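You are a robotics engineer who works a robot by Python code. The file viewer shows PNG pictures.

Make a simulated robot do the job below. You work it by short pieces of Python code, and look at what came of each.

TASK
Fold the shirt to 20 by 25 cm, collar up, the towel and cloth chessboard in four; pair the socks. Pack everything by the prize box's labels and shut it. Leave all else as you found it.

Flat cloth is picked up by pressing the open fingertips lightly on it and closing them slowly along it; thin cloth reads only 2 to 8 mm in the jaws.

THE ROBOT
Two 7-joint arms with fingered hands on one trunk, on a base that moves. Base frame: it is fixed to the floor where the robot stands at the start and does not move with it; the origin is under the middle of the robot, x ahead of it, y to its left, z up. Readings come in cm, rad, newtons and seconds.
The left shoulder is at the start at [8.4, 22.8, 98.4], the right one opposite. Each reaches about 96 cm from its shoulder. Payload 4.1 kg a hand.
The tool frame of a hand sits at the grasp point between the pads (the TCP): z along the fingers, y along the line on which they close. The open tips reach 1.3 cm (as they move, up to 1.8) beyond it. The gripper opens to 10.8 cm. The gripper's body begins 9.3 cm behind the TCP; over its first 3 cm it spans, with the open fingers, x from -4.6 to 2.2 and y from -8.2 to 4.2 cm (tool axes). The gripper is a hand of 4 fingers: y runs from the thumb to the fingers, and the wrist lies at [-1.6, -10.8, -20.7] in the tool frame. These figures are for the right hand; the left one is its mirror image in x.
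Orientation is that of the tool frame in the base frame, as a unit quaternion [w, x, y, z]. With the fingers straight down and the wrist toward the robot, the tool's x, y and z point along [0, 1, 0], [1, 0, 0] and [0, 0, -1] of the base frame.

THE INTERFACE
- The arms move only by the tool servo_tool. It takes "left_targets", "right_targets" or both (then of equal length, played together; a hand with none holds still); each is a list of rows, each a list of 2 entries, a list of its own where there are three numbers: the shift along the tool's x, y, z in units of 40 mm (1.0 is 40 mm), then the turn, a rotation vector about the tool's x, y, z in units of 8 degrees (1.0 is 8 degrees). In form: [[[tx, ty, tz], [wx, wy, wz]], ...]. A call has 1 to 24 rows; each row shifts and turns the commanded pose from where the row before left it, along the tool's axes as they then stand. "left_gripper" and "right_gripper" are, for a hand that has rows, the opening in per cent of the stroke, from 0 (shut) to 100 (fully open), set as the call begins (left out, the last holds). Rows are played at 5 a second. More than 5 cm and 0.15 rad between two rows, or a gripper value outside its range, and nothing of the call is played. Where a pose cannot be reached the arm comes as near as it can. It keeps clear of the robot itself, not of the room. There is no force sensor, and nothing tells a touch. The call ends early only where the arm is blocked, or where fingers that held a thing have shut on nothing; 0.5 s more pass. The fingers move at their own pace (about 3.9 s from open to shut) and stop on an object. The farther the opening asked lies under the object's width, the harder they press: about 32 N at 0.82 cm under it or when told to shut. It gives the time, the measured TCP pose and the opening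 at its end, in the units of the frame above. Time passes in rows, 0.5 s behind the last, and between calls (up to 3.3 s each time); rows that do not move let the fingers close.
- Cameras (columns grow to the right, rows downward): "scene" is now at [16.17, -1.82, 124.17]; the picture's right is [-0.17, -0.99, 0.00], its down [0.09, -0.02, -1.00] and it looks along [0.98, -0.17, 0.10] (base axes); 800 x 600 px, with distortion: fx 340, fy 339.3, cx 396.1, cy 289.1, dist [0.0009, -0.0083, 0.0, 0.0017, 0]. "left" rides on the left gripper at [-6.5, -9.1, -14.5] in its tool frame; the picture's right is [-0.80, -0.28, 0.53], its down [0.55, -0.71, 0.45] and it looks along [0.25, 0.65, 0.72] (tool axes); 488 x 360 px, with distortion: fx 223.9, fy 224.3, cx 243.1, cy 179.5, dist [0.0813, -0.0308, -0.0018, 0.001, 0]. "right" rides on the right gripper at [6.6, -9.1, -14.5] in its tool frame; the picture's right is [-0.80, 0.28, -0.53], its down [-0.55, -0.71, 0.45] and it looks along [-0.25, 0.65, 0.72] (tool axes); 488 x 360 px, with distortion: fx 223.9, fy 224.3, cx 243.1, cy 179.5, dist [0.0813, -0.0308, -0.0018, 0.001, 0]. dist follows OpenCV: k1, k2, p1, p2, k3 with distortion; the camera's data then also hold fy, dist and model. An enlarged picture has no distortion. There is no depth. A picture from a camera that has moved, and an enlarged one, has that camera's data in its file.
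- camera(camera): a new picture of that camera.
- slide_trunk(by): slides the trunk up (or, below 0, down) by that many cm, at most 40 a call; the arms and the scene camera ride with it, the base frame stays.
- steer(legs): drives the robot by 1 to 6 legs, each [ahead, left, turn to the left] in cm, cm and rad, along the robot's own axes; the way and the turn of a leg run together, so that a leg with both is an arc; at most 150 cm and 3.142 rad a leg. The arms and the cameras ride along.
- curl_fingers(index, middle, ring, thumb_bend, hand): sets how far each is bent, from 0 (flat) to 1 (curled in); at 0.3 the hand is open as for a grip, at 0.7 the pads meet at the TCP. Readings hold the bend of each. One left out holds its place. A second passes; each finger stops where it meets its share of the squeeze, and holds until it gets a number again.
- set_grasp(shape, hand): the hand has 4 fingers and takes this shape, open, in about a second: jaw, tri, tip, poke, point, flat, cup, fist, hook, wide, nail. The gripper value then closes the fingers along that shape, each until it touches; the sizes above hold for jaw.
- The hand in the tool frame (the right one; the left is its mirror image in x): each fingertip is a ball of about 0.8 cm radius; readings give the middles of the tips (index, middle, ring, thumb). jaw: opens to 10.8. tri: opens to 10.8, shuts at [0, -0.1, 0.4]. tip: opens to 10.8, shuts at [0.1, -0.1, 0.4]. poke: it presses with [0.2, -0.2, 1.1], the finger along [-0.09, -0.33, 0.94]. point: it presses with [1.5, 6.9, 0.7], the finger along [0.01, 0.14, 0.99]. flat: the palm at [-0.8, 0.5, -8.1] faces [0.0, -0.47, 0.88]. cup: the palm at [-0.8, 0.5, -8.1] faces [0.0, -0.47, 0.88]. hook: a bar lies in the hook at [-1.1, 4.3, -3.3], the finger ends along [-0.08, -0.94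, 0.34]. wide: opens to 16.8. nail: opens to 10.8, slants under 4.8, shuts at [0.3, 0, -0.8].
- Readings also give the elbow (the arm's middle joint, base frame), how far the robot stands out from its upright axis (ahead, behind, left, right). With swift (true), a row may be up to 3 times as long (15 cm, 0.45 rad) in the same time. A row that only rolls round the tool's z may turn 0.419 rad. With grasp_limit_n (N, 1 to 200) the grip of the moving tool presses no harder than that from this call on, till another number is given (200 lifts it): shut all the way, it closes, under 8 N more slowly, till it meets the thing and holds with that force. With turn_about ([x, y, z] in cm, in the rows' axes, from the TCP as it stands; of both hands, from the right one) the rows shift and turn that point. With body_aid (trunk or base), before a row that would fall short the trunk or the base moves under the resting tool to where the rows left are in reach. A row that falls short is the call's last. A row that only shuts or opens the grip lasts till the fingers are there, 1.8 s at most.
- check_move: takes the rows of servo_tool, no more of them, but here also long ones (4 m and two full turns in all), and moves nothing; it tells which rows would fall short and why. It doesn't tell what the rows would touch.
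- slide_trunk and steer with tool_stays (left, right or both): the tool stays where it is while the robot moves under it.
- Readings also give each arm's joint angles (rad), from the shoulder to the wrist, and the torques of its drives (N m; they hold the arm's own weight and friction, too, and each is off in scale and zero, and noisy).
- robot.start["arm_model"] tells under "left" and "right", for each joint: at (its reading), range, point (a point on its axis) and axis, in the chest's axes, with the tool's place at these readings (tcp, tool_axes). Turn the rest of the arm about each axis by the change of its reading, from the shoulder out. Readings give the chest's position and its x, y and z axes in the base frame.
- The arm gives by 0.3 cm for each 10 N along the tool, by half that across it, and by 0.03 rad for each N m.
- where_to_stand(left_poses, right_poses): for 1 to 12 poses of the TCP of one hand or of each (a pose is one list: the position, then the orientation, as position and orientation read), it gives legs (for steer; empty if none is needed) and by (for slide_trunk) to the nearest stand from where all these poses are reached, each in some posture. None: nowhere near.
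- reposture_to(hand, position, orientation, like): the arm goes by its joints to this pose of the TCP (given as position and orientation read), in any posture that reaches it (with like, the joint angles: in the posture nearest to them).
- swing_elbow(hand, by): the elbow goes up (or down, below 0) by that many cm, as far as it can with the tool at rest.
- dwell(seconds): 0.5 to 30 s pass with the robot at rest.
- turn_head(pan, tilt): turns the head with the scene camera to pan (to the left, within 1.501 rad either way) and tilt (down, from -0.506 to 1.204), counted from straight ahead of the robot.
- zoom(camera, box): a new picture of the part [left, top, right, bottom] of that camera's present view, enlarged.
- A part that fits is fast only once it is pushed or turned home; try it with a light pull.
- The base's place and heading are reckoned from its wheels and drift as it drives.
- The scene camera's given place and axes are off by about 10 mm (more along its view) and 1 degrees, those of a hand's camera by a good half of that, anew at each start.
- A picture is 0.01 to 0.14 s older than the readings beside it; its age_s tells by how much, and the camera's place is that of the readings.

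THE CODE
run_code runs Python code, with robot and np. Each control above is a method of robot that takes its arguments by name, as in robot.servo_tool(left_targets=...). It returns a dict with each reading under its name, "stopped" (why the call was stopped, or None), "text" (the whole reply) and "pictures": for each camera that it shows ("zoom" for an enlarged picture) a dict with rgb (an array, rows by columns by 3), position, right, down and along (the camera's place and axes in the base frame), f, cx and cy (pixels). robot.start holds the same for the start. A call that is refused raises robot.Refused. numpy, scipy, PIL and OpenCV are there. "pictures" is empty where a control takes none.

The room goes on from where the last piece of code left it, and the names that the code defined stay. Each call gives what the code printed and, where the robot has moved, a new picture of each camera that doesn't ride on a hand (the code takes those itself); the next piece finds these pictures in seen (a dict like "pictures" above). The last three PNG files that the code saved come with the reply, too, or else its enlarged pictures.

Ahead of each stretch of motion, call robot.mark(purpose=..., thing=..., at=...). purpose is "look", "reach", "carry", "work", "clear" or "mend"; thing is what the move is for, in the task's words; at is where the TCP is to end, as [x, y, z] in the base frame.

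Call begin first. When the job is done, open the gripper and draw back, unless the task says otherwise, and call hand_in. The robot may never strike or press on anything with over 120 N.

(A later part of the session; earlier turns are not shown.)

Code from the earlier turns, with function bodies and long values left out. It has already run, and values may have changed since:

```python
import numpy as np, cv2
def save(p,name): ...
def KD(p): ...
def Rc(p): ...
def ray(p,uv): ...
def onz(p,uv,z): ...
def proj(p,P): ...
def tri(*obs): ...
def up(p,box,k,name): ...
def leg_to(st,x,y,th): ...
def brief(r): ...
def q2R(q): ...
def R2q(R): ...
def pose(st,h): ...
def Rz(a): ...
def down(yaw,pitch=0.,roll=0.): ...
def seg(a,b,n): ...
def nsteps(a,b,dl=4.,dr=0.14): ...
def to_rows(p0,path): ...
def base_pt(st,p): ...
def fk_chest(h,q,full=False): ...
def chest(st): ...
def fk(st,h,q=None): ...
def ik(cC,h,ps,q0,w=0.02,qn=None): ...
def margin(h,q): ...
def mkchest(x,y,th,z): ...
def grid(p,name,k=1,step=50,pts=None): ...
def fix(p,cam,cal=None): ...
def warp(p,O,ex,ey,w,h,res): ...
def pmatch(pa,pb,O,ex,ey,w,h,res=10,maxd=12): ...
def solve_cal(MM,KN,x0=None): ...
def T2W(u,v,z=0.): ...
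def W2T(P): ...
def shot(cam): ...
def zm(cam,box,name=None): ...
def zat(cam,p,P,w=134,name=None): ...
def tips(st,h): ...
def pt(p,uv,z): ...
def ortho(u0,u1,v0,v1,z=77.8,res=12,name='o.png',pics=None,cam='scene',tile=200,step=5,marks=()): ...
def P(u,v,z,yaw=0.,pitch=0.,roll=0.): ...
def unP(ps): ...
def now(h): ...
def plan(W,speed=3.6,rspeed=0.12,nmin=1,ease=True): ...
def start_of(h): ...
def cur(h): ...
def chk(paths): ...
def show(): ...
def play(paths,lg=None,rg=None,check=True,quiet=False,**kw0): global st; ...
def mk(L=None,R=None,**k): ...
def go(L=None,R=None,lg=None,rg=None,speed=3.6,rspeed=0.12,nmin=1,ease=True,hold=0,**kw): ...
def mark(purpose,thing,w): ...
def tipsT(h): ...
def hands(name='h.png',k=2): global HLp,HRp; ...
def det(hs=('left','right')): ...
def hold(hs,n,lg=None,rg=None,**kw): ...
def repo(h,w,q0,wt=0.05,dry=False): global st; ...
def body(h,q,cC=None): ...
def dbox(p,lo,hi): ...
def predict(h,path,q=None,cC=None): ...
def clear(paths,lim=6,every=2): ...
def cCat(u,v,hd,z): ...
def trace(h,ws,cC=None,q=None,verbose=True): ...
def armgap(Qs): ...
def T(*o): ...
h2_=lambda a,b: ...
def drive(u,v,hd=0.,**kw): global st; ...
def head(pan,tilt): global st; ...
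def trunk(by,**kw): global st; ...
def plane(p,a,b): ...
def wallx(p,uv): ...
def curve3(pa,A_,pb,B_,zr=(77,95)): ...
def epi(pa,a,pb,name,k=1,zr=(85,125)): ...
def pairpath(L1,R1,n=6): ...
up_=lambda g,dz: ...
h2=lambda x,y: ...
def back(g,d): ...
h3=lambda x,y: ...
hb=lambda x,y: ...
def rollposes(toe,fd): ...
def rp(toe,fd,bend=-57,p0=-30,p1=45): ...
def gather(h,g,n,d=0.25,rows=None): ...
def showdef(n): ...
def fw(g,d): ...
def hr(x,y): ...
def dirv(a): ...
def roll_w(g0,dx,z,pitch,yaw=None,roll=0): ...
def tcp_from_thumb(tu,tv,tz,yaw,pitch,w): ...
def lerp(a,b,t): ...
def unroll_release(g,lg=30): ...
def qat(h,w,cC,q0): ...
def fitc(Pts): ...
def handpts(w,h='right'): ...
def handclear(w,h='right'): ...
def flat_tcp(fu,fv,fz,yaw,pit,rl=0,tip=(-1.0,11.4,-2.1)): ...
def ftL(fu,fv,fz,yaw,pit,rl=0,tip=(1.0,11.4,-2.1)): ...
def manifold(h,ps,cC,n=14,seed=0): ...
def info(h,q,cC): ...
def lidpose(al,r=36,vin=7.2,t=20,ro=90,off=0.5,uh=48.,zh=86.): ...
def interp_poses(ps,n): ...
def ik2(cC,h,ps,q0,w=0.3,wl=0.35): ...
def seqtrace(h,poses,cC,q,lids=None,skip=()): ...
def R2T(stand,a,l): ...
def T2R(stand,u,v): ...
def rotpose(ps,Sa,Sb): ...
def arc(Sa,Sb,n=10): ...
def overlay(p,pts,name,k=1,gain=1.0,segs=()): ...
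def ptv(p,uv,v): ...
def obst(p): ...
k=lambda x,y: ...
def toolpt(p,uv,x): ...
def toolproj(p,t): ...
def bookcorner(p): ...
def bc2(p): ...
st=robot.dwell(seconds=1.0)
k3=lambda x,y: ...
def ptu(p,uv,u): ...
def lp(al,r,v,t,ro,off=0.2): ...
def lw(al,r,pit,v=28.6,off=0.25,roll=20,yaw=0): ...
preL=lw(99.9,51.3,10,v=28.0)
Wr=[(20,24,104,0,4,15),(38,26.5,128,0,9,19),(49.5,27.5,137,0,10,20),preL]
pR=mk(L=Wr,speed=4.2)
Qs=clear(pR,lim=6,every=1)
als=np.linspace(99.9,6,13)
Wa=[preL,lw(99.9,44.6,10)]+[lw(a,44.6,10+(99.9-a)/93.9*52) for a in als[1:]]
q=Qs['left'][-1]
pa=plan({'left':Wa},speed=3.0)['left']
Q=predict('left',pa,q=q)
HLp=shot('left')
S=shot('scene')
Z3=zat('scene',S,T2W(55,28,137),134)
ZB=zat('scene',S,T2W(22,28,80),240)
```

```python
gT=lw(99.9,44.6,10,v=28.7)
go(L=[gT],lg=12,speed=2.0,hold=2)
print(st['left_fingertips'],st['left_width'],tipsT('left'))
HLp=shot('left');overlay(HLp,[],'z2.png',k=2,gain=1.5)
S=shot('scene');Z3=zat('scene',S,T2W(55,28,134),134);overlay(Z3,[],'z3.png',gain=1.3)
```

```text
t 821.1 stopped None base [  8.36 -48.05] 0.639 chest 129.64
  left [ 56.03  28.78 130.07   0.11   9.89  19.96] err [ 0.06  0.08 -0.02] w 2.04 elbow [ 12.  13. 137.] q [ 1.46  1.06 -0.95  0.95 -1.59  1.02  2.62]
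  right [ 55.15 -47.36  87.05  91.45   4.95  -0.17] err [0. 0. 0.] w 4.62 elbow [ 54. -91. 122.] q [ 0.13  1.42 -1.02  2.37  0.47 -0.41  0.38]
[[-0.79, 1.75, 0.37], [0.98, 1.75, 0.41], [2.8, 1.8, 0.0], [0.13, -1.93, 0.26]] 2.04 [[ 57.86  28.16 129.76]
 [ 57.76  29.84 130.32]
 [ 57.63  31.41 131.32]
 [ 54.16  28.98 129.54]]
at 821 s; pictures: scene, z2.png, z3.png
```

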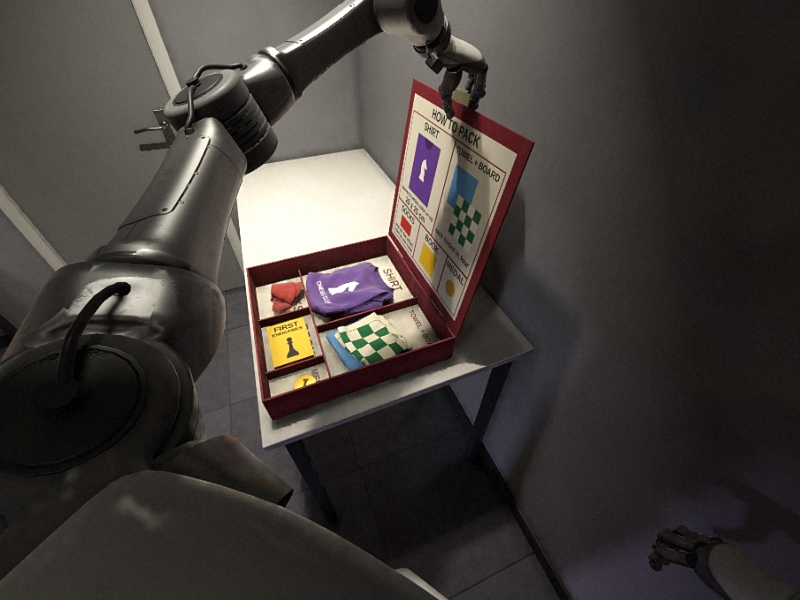

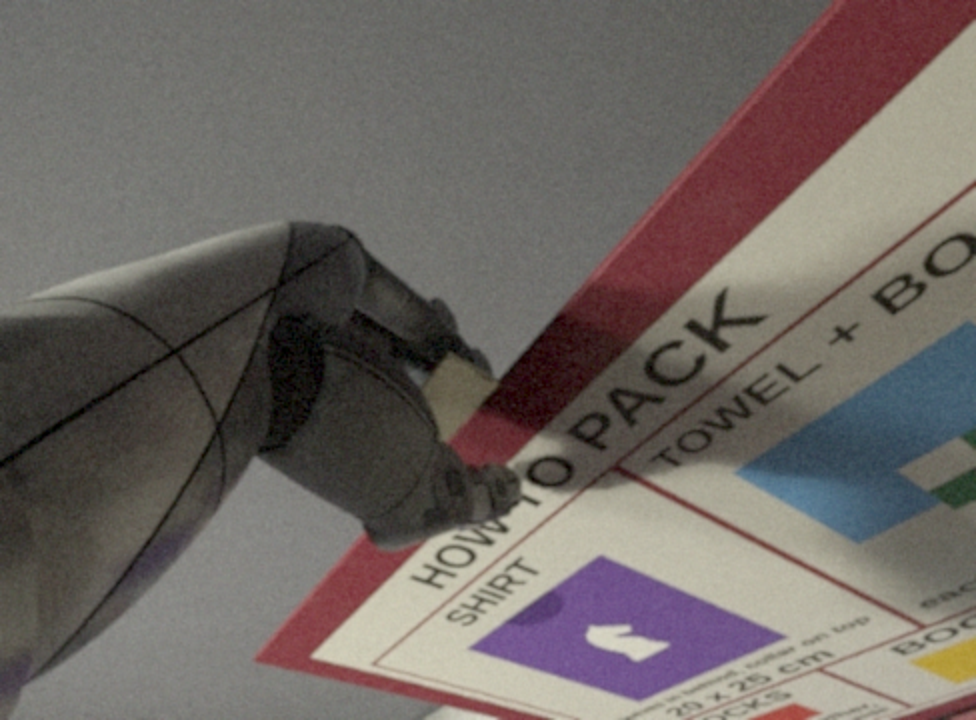

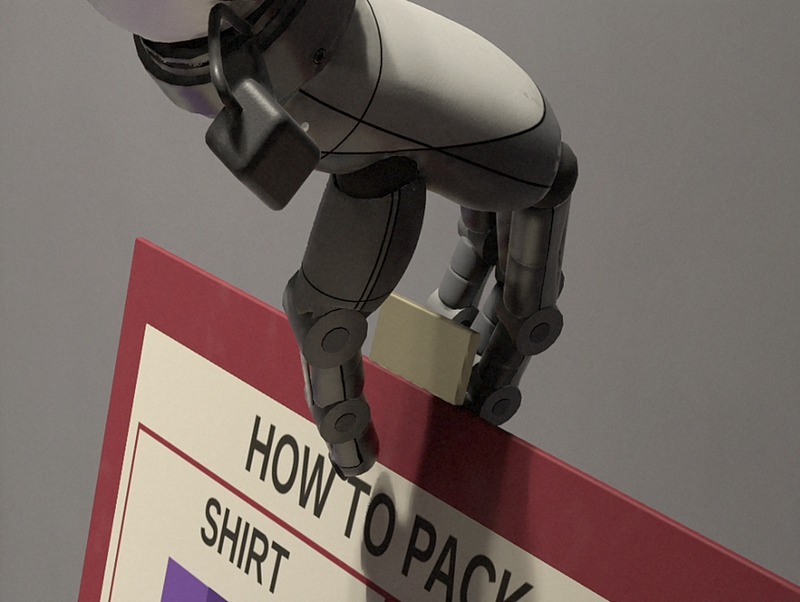

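```python
als=np.linspace(99.9,7,14)
Wa=[lw(a,44.6+0.6*max(0,(25-a)/18),10+(99.9-a)/92.9*58,v=28.7) for a in als[1:]]
pA=mk(L=Wa,speed=3.0);print(len(pA['left']),chk(pA))
Q=predict('left',pA['left']);print(np.round(Q[-1],2),min(margin('left',q).min() for q in Q))
# the last stretch, for reach only
pE=plan({'left':[Wa[-1],(0.3,28.7,87,0,70,20),(-4,28,85.5,0,70,20)]})['left'];Q2=predict('left',pE,q=Q[-1]);print(np.round(Q2[-1],2),info('left',Q2[-1],chest(st))[2:])
mark('work','lid',lw(0,47,70))
play(pA)
print(st['left_fingertips'],st['left_width'],tipsT('left'))
HLp=shot('left');overlay(HLp,[],'z2.png',k=2,gain=1.5)
S=shot('scene');Z3=zat('scene',S,T2W(3,25,89),134);overlay(Z3,[],'z3.png',gain=1.3)
```

```text
26 (True, 'every row is in reach')
[-0.18  0.58  0.56  0.92 -0.54  1.38  0.96] 0.3336028518549887
[ 0.02  0.74  0.17  0.15 -0.19  1.86  0.7 ] (array([-12.,  -1., 102.]), {})
t 827.3 stopped None base [  8.36 -48.05] 0.639 chest 129.68
  left [ 3.13 28.83 91.89  0.   68.06 20.08] err [-0.08  0.13 -0.07] w 2.04 elbow [-18.  -9. 100.] q [-0.22  0.63  0.43  0.94 -0.39  1.34  0.9 ]
  right [ 55.1  -47.3   87.07  91.45   4.95  -0.17] err [0. 0. 0.] w 4.62 elbow [ 54. -91. 122.] q [ 0.14  1.42 -1.03  2.37  0.48 -0.41  0.38]
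[[-0.79, 1.75, 0.37], [0.98, 1.75, 0.41], [2.78, 1.88, 0.12], [0.09, -1.75, 0.27]] 2.04 [[ 4.36 28.21 93.28]
 [ 3.83 29.89 93.5 ]
 [ 3.06 31.48 93.95]
 [ 2.69 29.01 90.18]]
at 827 s; pictures: scene, z2.png, z3.png
```

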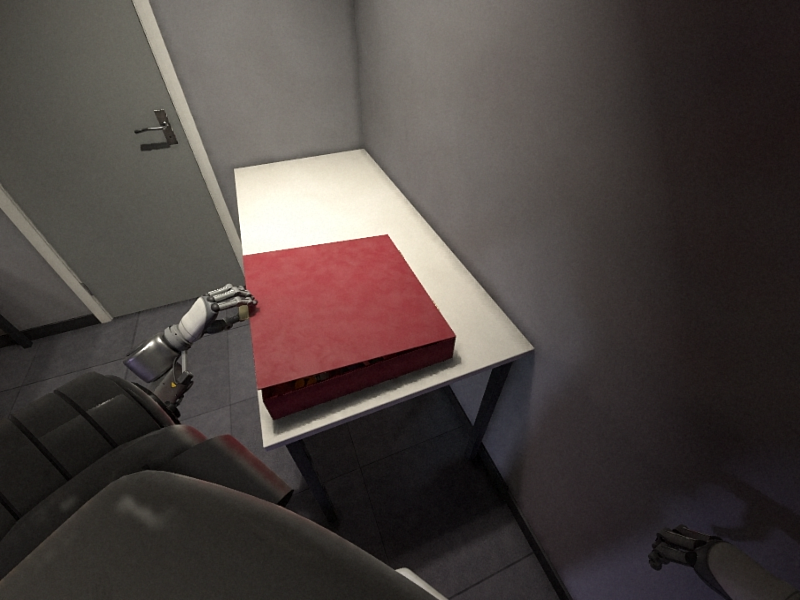

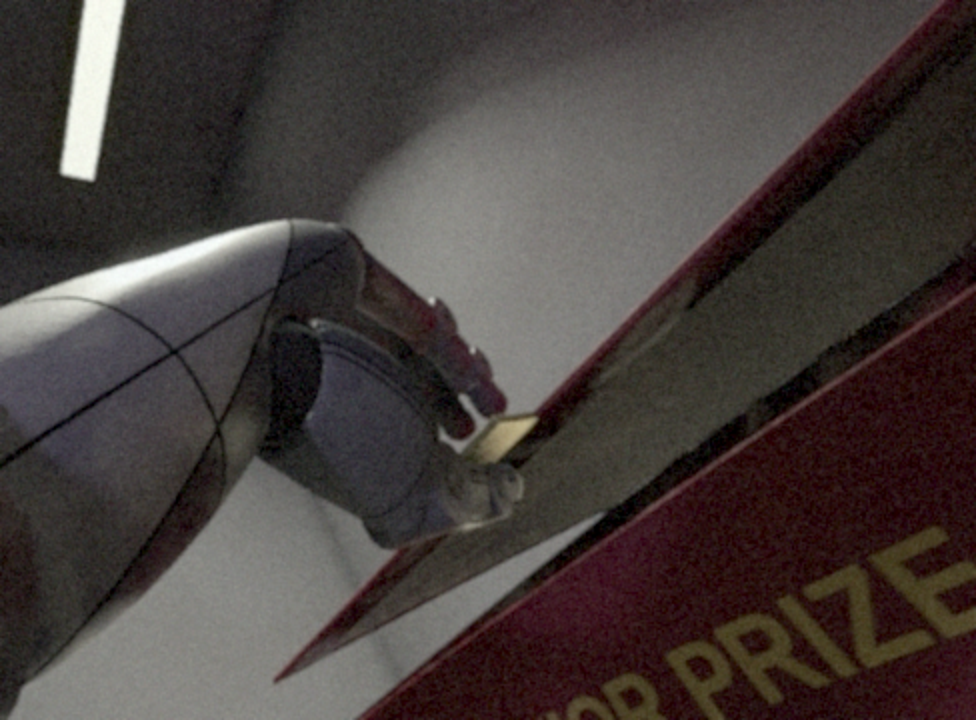

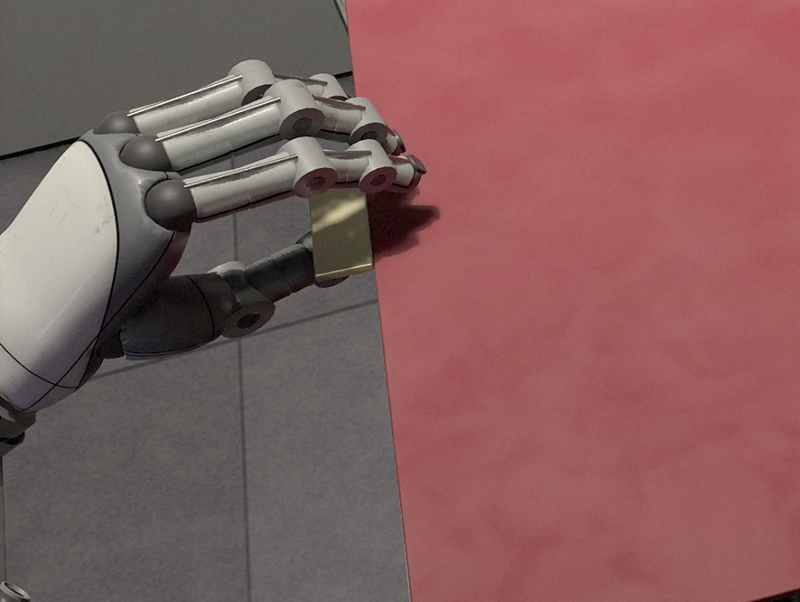

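```python
We=[(2.0,28.7,90.3,0,67,20),(1.4,28.7,88.8,0,66,20),(1.3,28.7,86.7,0,65,20)]
pE=mk(L=We,speed=0.9);print(len(pE['left']),chk(pE))
Q=predict('left',pE['left']);print(np.round(Q[-1],2))
play(pE)
print(st['left_fingertips'],st['left_width'],tipsT('left'))
HLp=shot('left');overlay(HLp,[],'z2.png',k=2,gain=1.5)
S=shot('scene');Z3=zat('scene',S,T2W(3,20,86),160);overlay(Z3,[],'z3.png',gain=1.3)
```

```text
8 (True, 'every row is in reach')
[-0.15  0.66  0.37  0.69 -0.39  1.47  0.79]
t 829.4 stopped None base [  8.36 -48.05] 0.639 chest 129.68
  left [ 1.24 28.83 86.73  0.18 65.42 19.97] err [-0.06  0.13  0.03] w 2.12 elbow [-17.  -7. 100.] q [-0.15  0.66  0.37  0.69 -0.38  1.48  0.79]
  right [ 55.09 -47.32  87.06  91.45   4.95  -0.17] err [0. 0. 0.] w 4.62 elbow [ 54. -91. 121.] q [ 0.14  1.42 -1.03  2.37  0.48 -0.41  0.37]
[[-0.79, 1.75, 0.37], [0.98, 1.75, 0.41], [2.64, 1.9, 0.04], [0.09, -1.75, 0.27]] 2.12 [[ 2.53 28.22 88.06]
 [ 2.01 29.89 88.3 ]
 [ 1.23 31.32 88.82]
 [ 0.71 29.   85.05]]
at 829 s; pictures: scene, z2.png, z3.png
```

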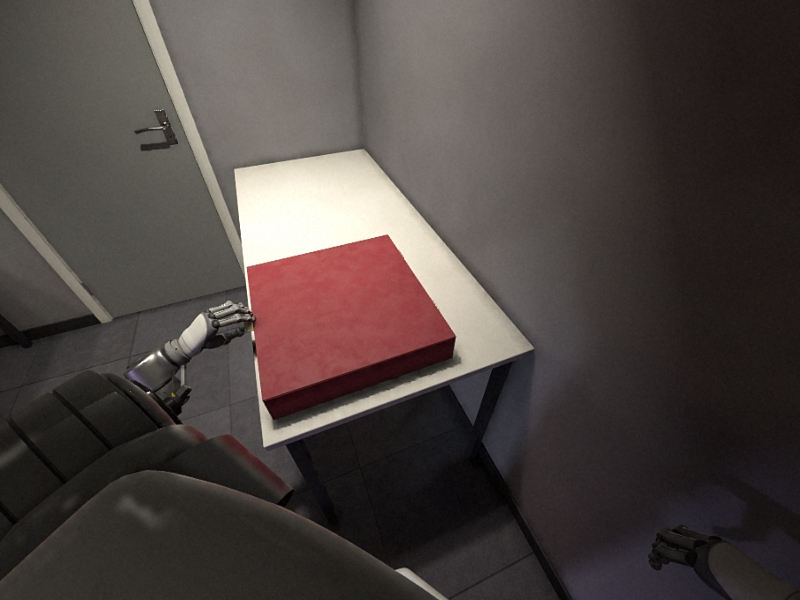

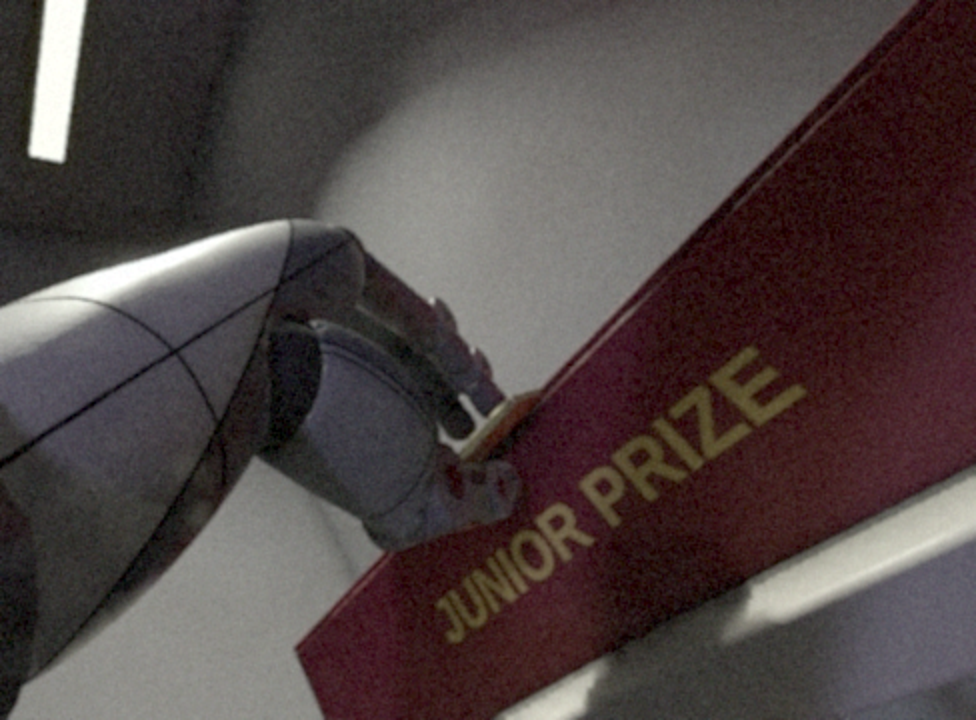

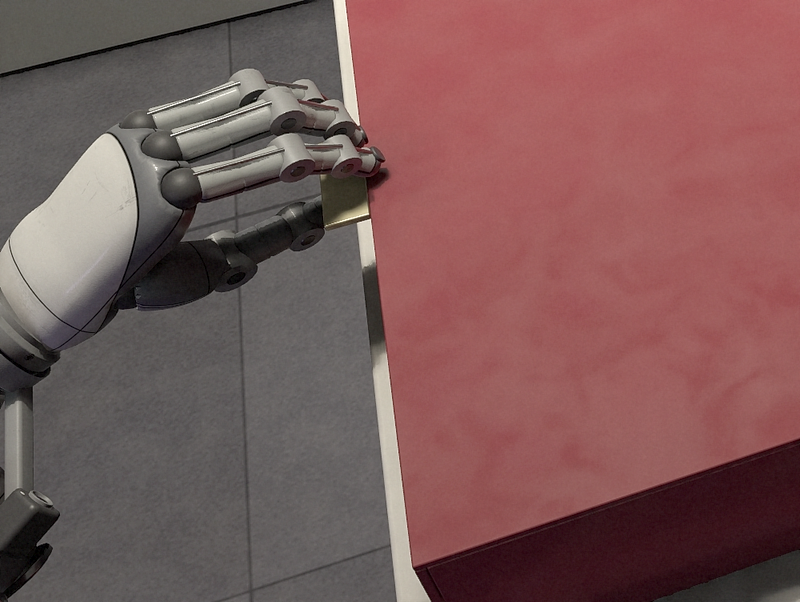

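```python
Wb=[(-1.6,27.6,86.7,0,64,20),(-5.5,24,89.5,2,57,18),(-11,16,99,8,42,12)]
pB=mk(L=Wb,speed=2.8);print(len(pB['left']),chk(pB));Qs=clear(pB,lim=5,every=1)
mark('clear','lid',Wb[-1])
play(pB,lg=62)
S=shot('scene');Z1=zat('scene',S,T2W(22,25,84),250);overlay(Z1,[],'z1.png',gain=1.3)
Z2=zat('scene',S,T2W(6,6,85),134);overlay(Z2,[],'z2.png',gain=1.8)
hands()
```

```text
10 (True, 'every row is in reach')
 clear left {} end q [-0.88  0.68  0.63  1.57 -0.54  1.07  1.16] min margin 0.27
t 832.6 stopped None base [  8.36 -48.05] 0.639 chest 129.73
  left [-10.97  16.04  98.97   7.87  42.12  11.96] err [ 0.03  0.04 -0.03] w 10.33 elbow [-35. -23. 112.] q [-0.88  0.68  0.63  1.56 -0.53  1.08  1.16]
  right [ 55.06 -47.36  87.09  91.45   4.95  -0.17] err [0. 0. 0.] w 4.62 elbow [ 54. -91. 122.] q [ 0.14  1.41 -1.03  2.36  0.48 -0.41  0.37]
at 833 s; pictures: scene, z1.png, z2.png, h.png
```

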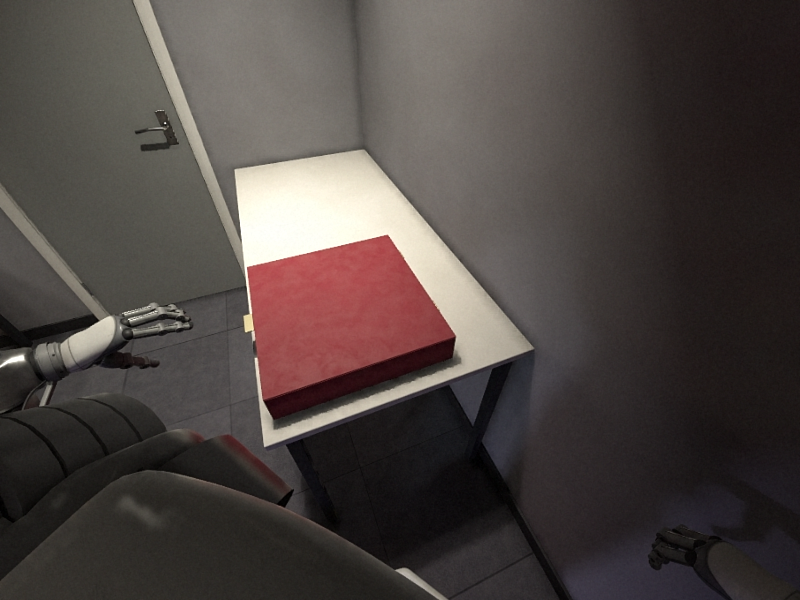

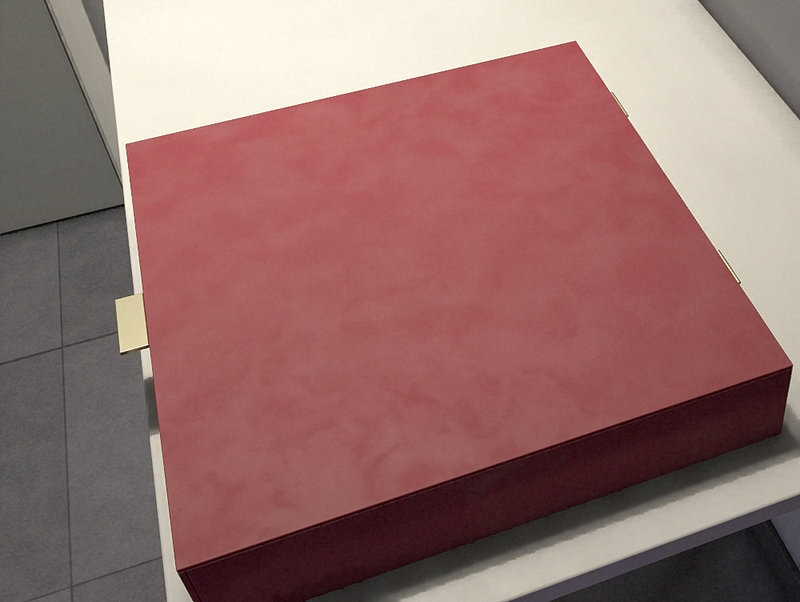

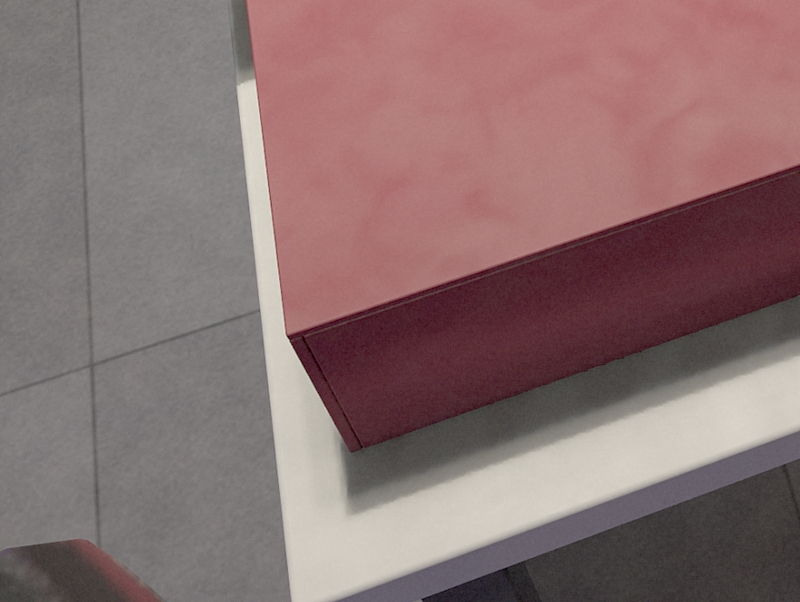

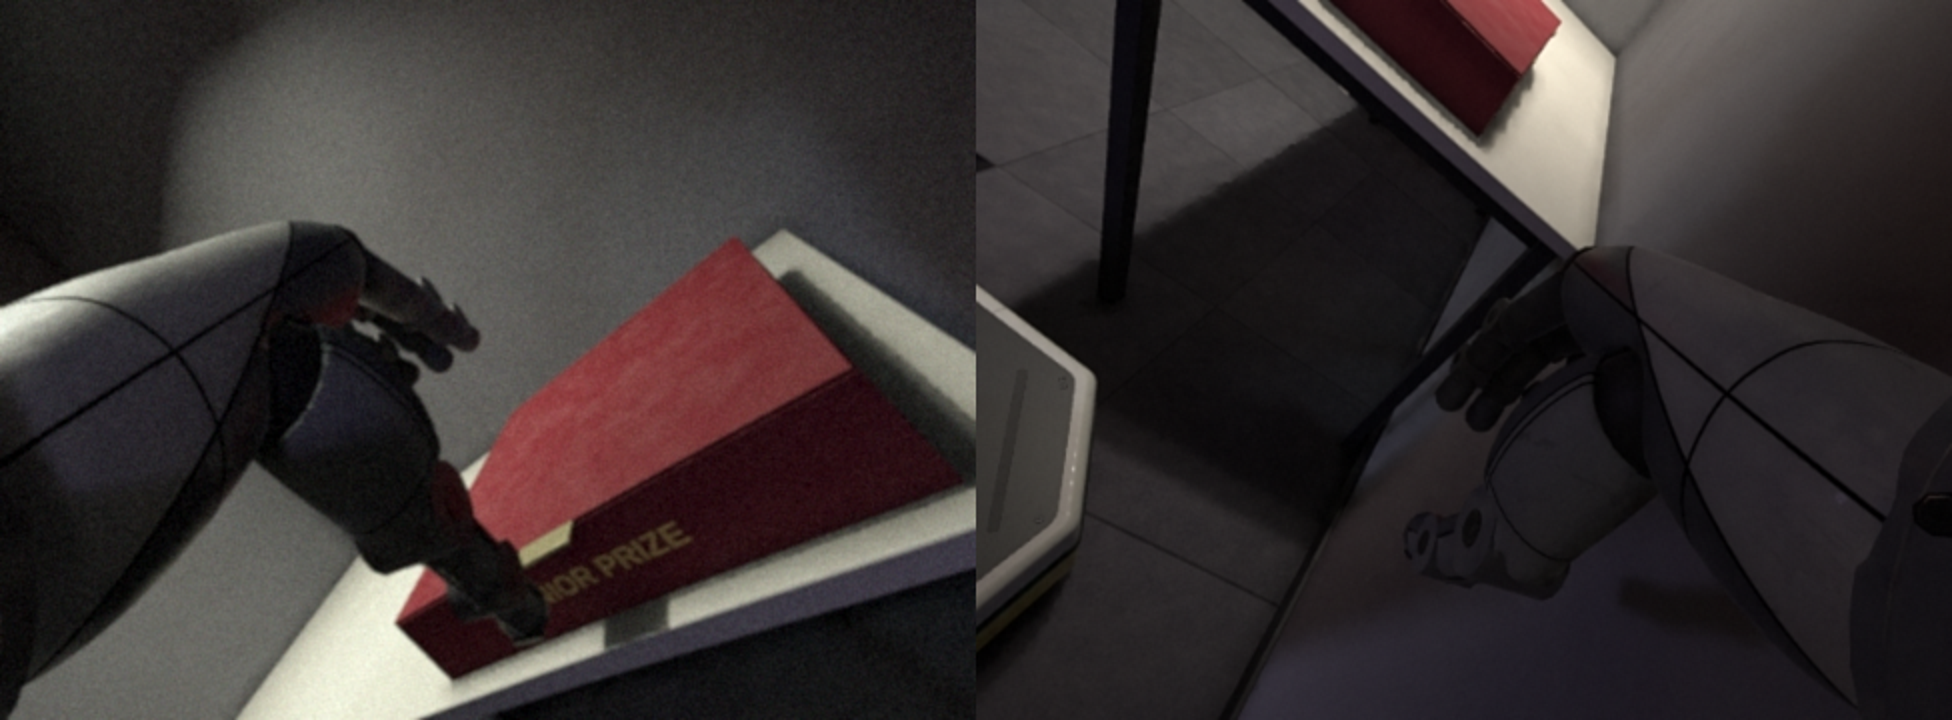

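Request:
hand_in()

```text
Handed in.
```

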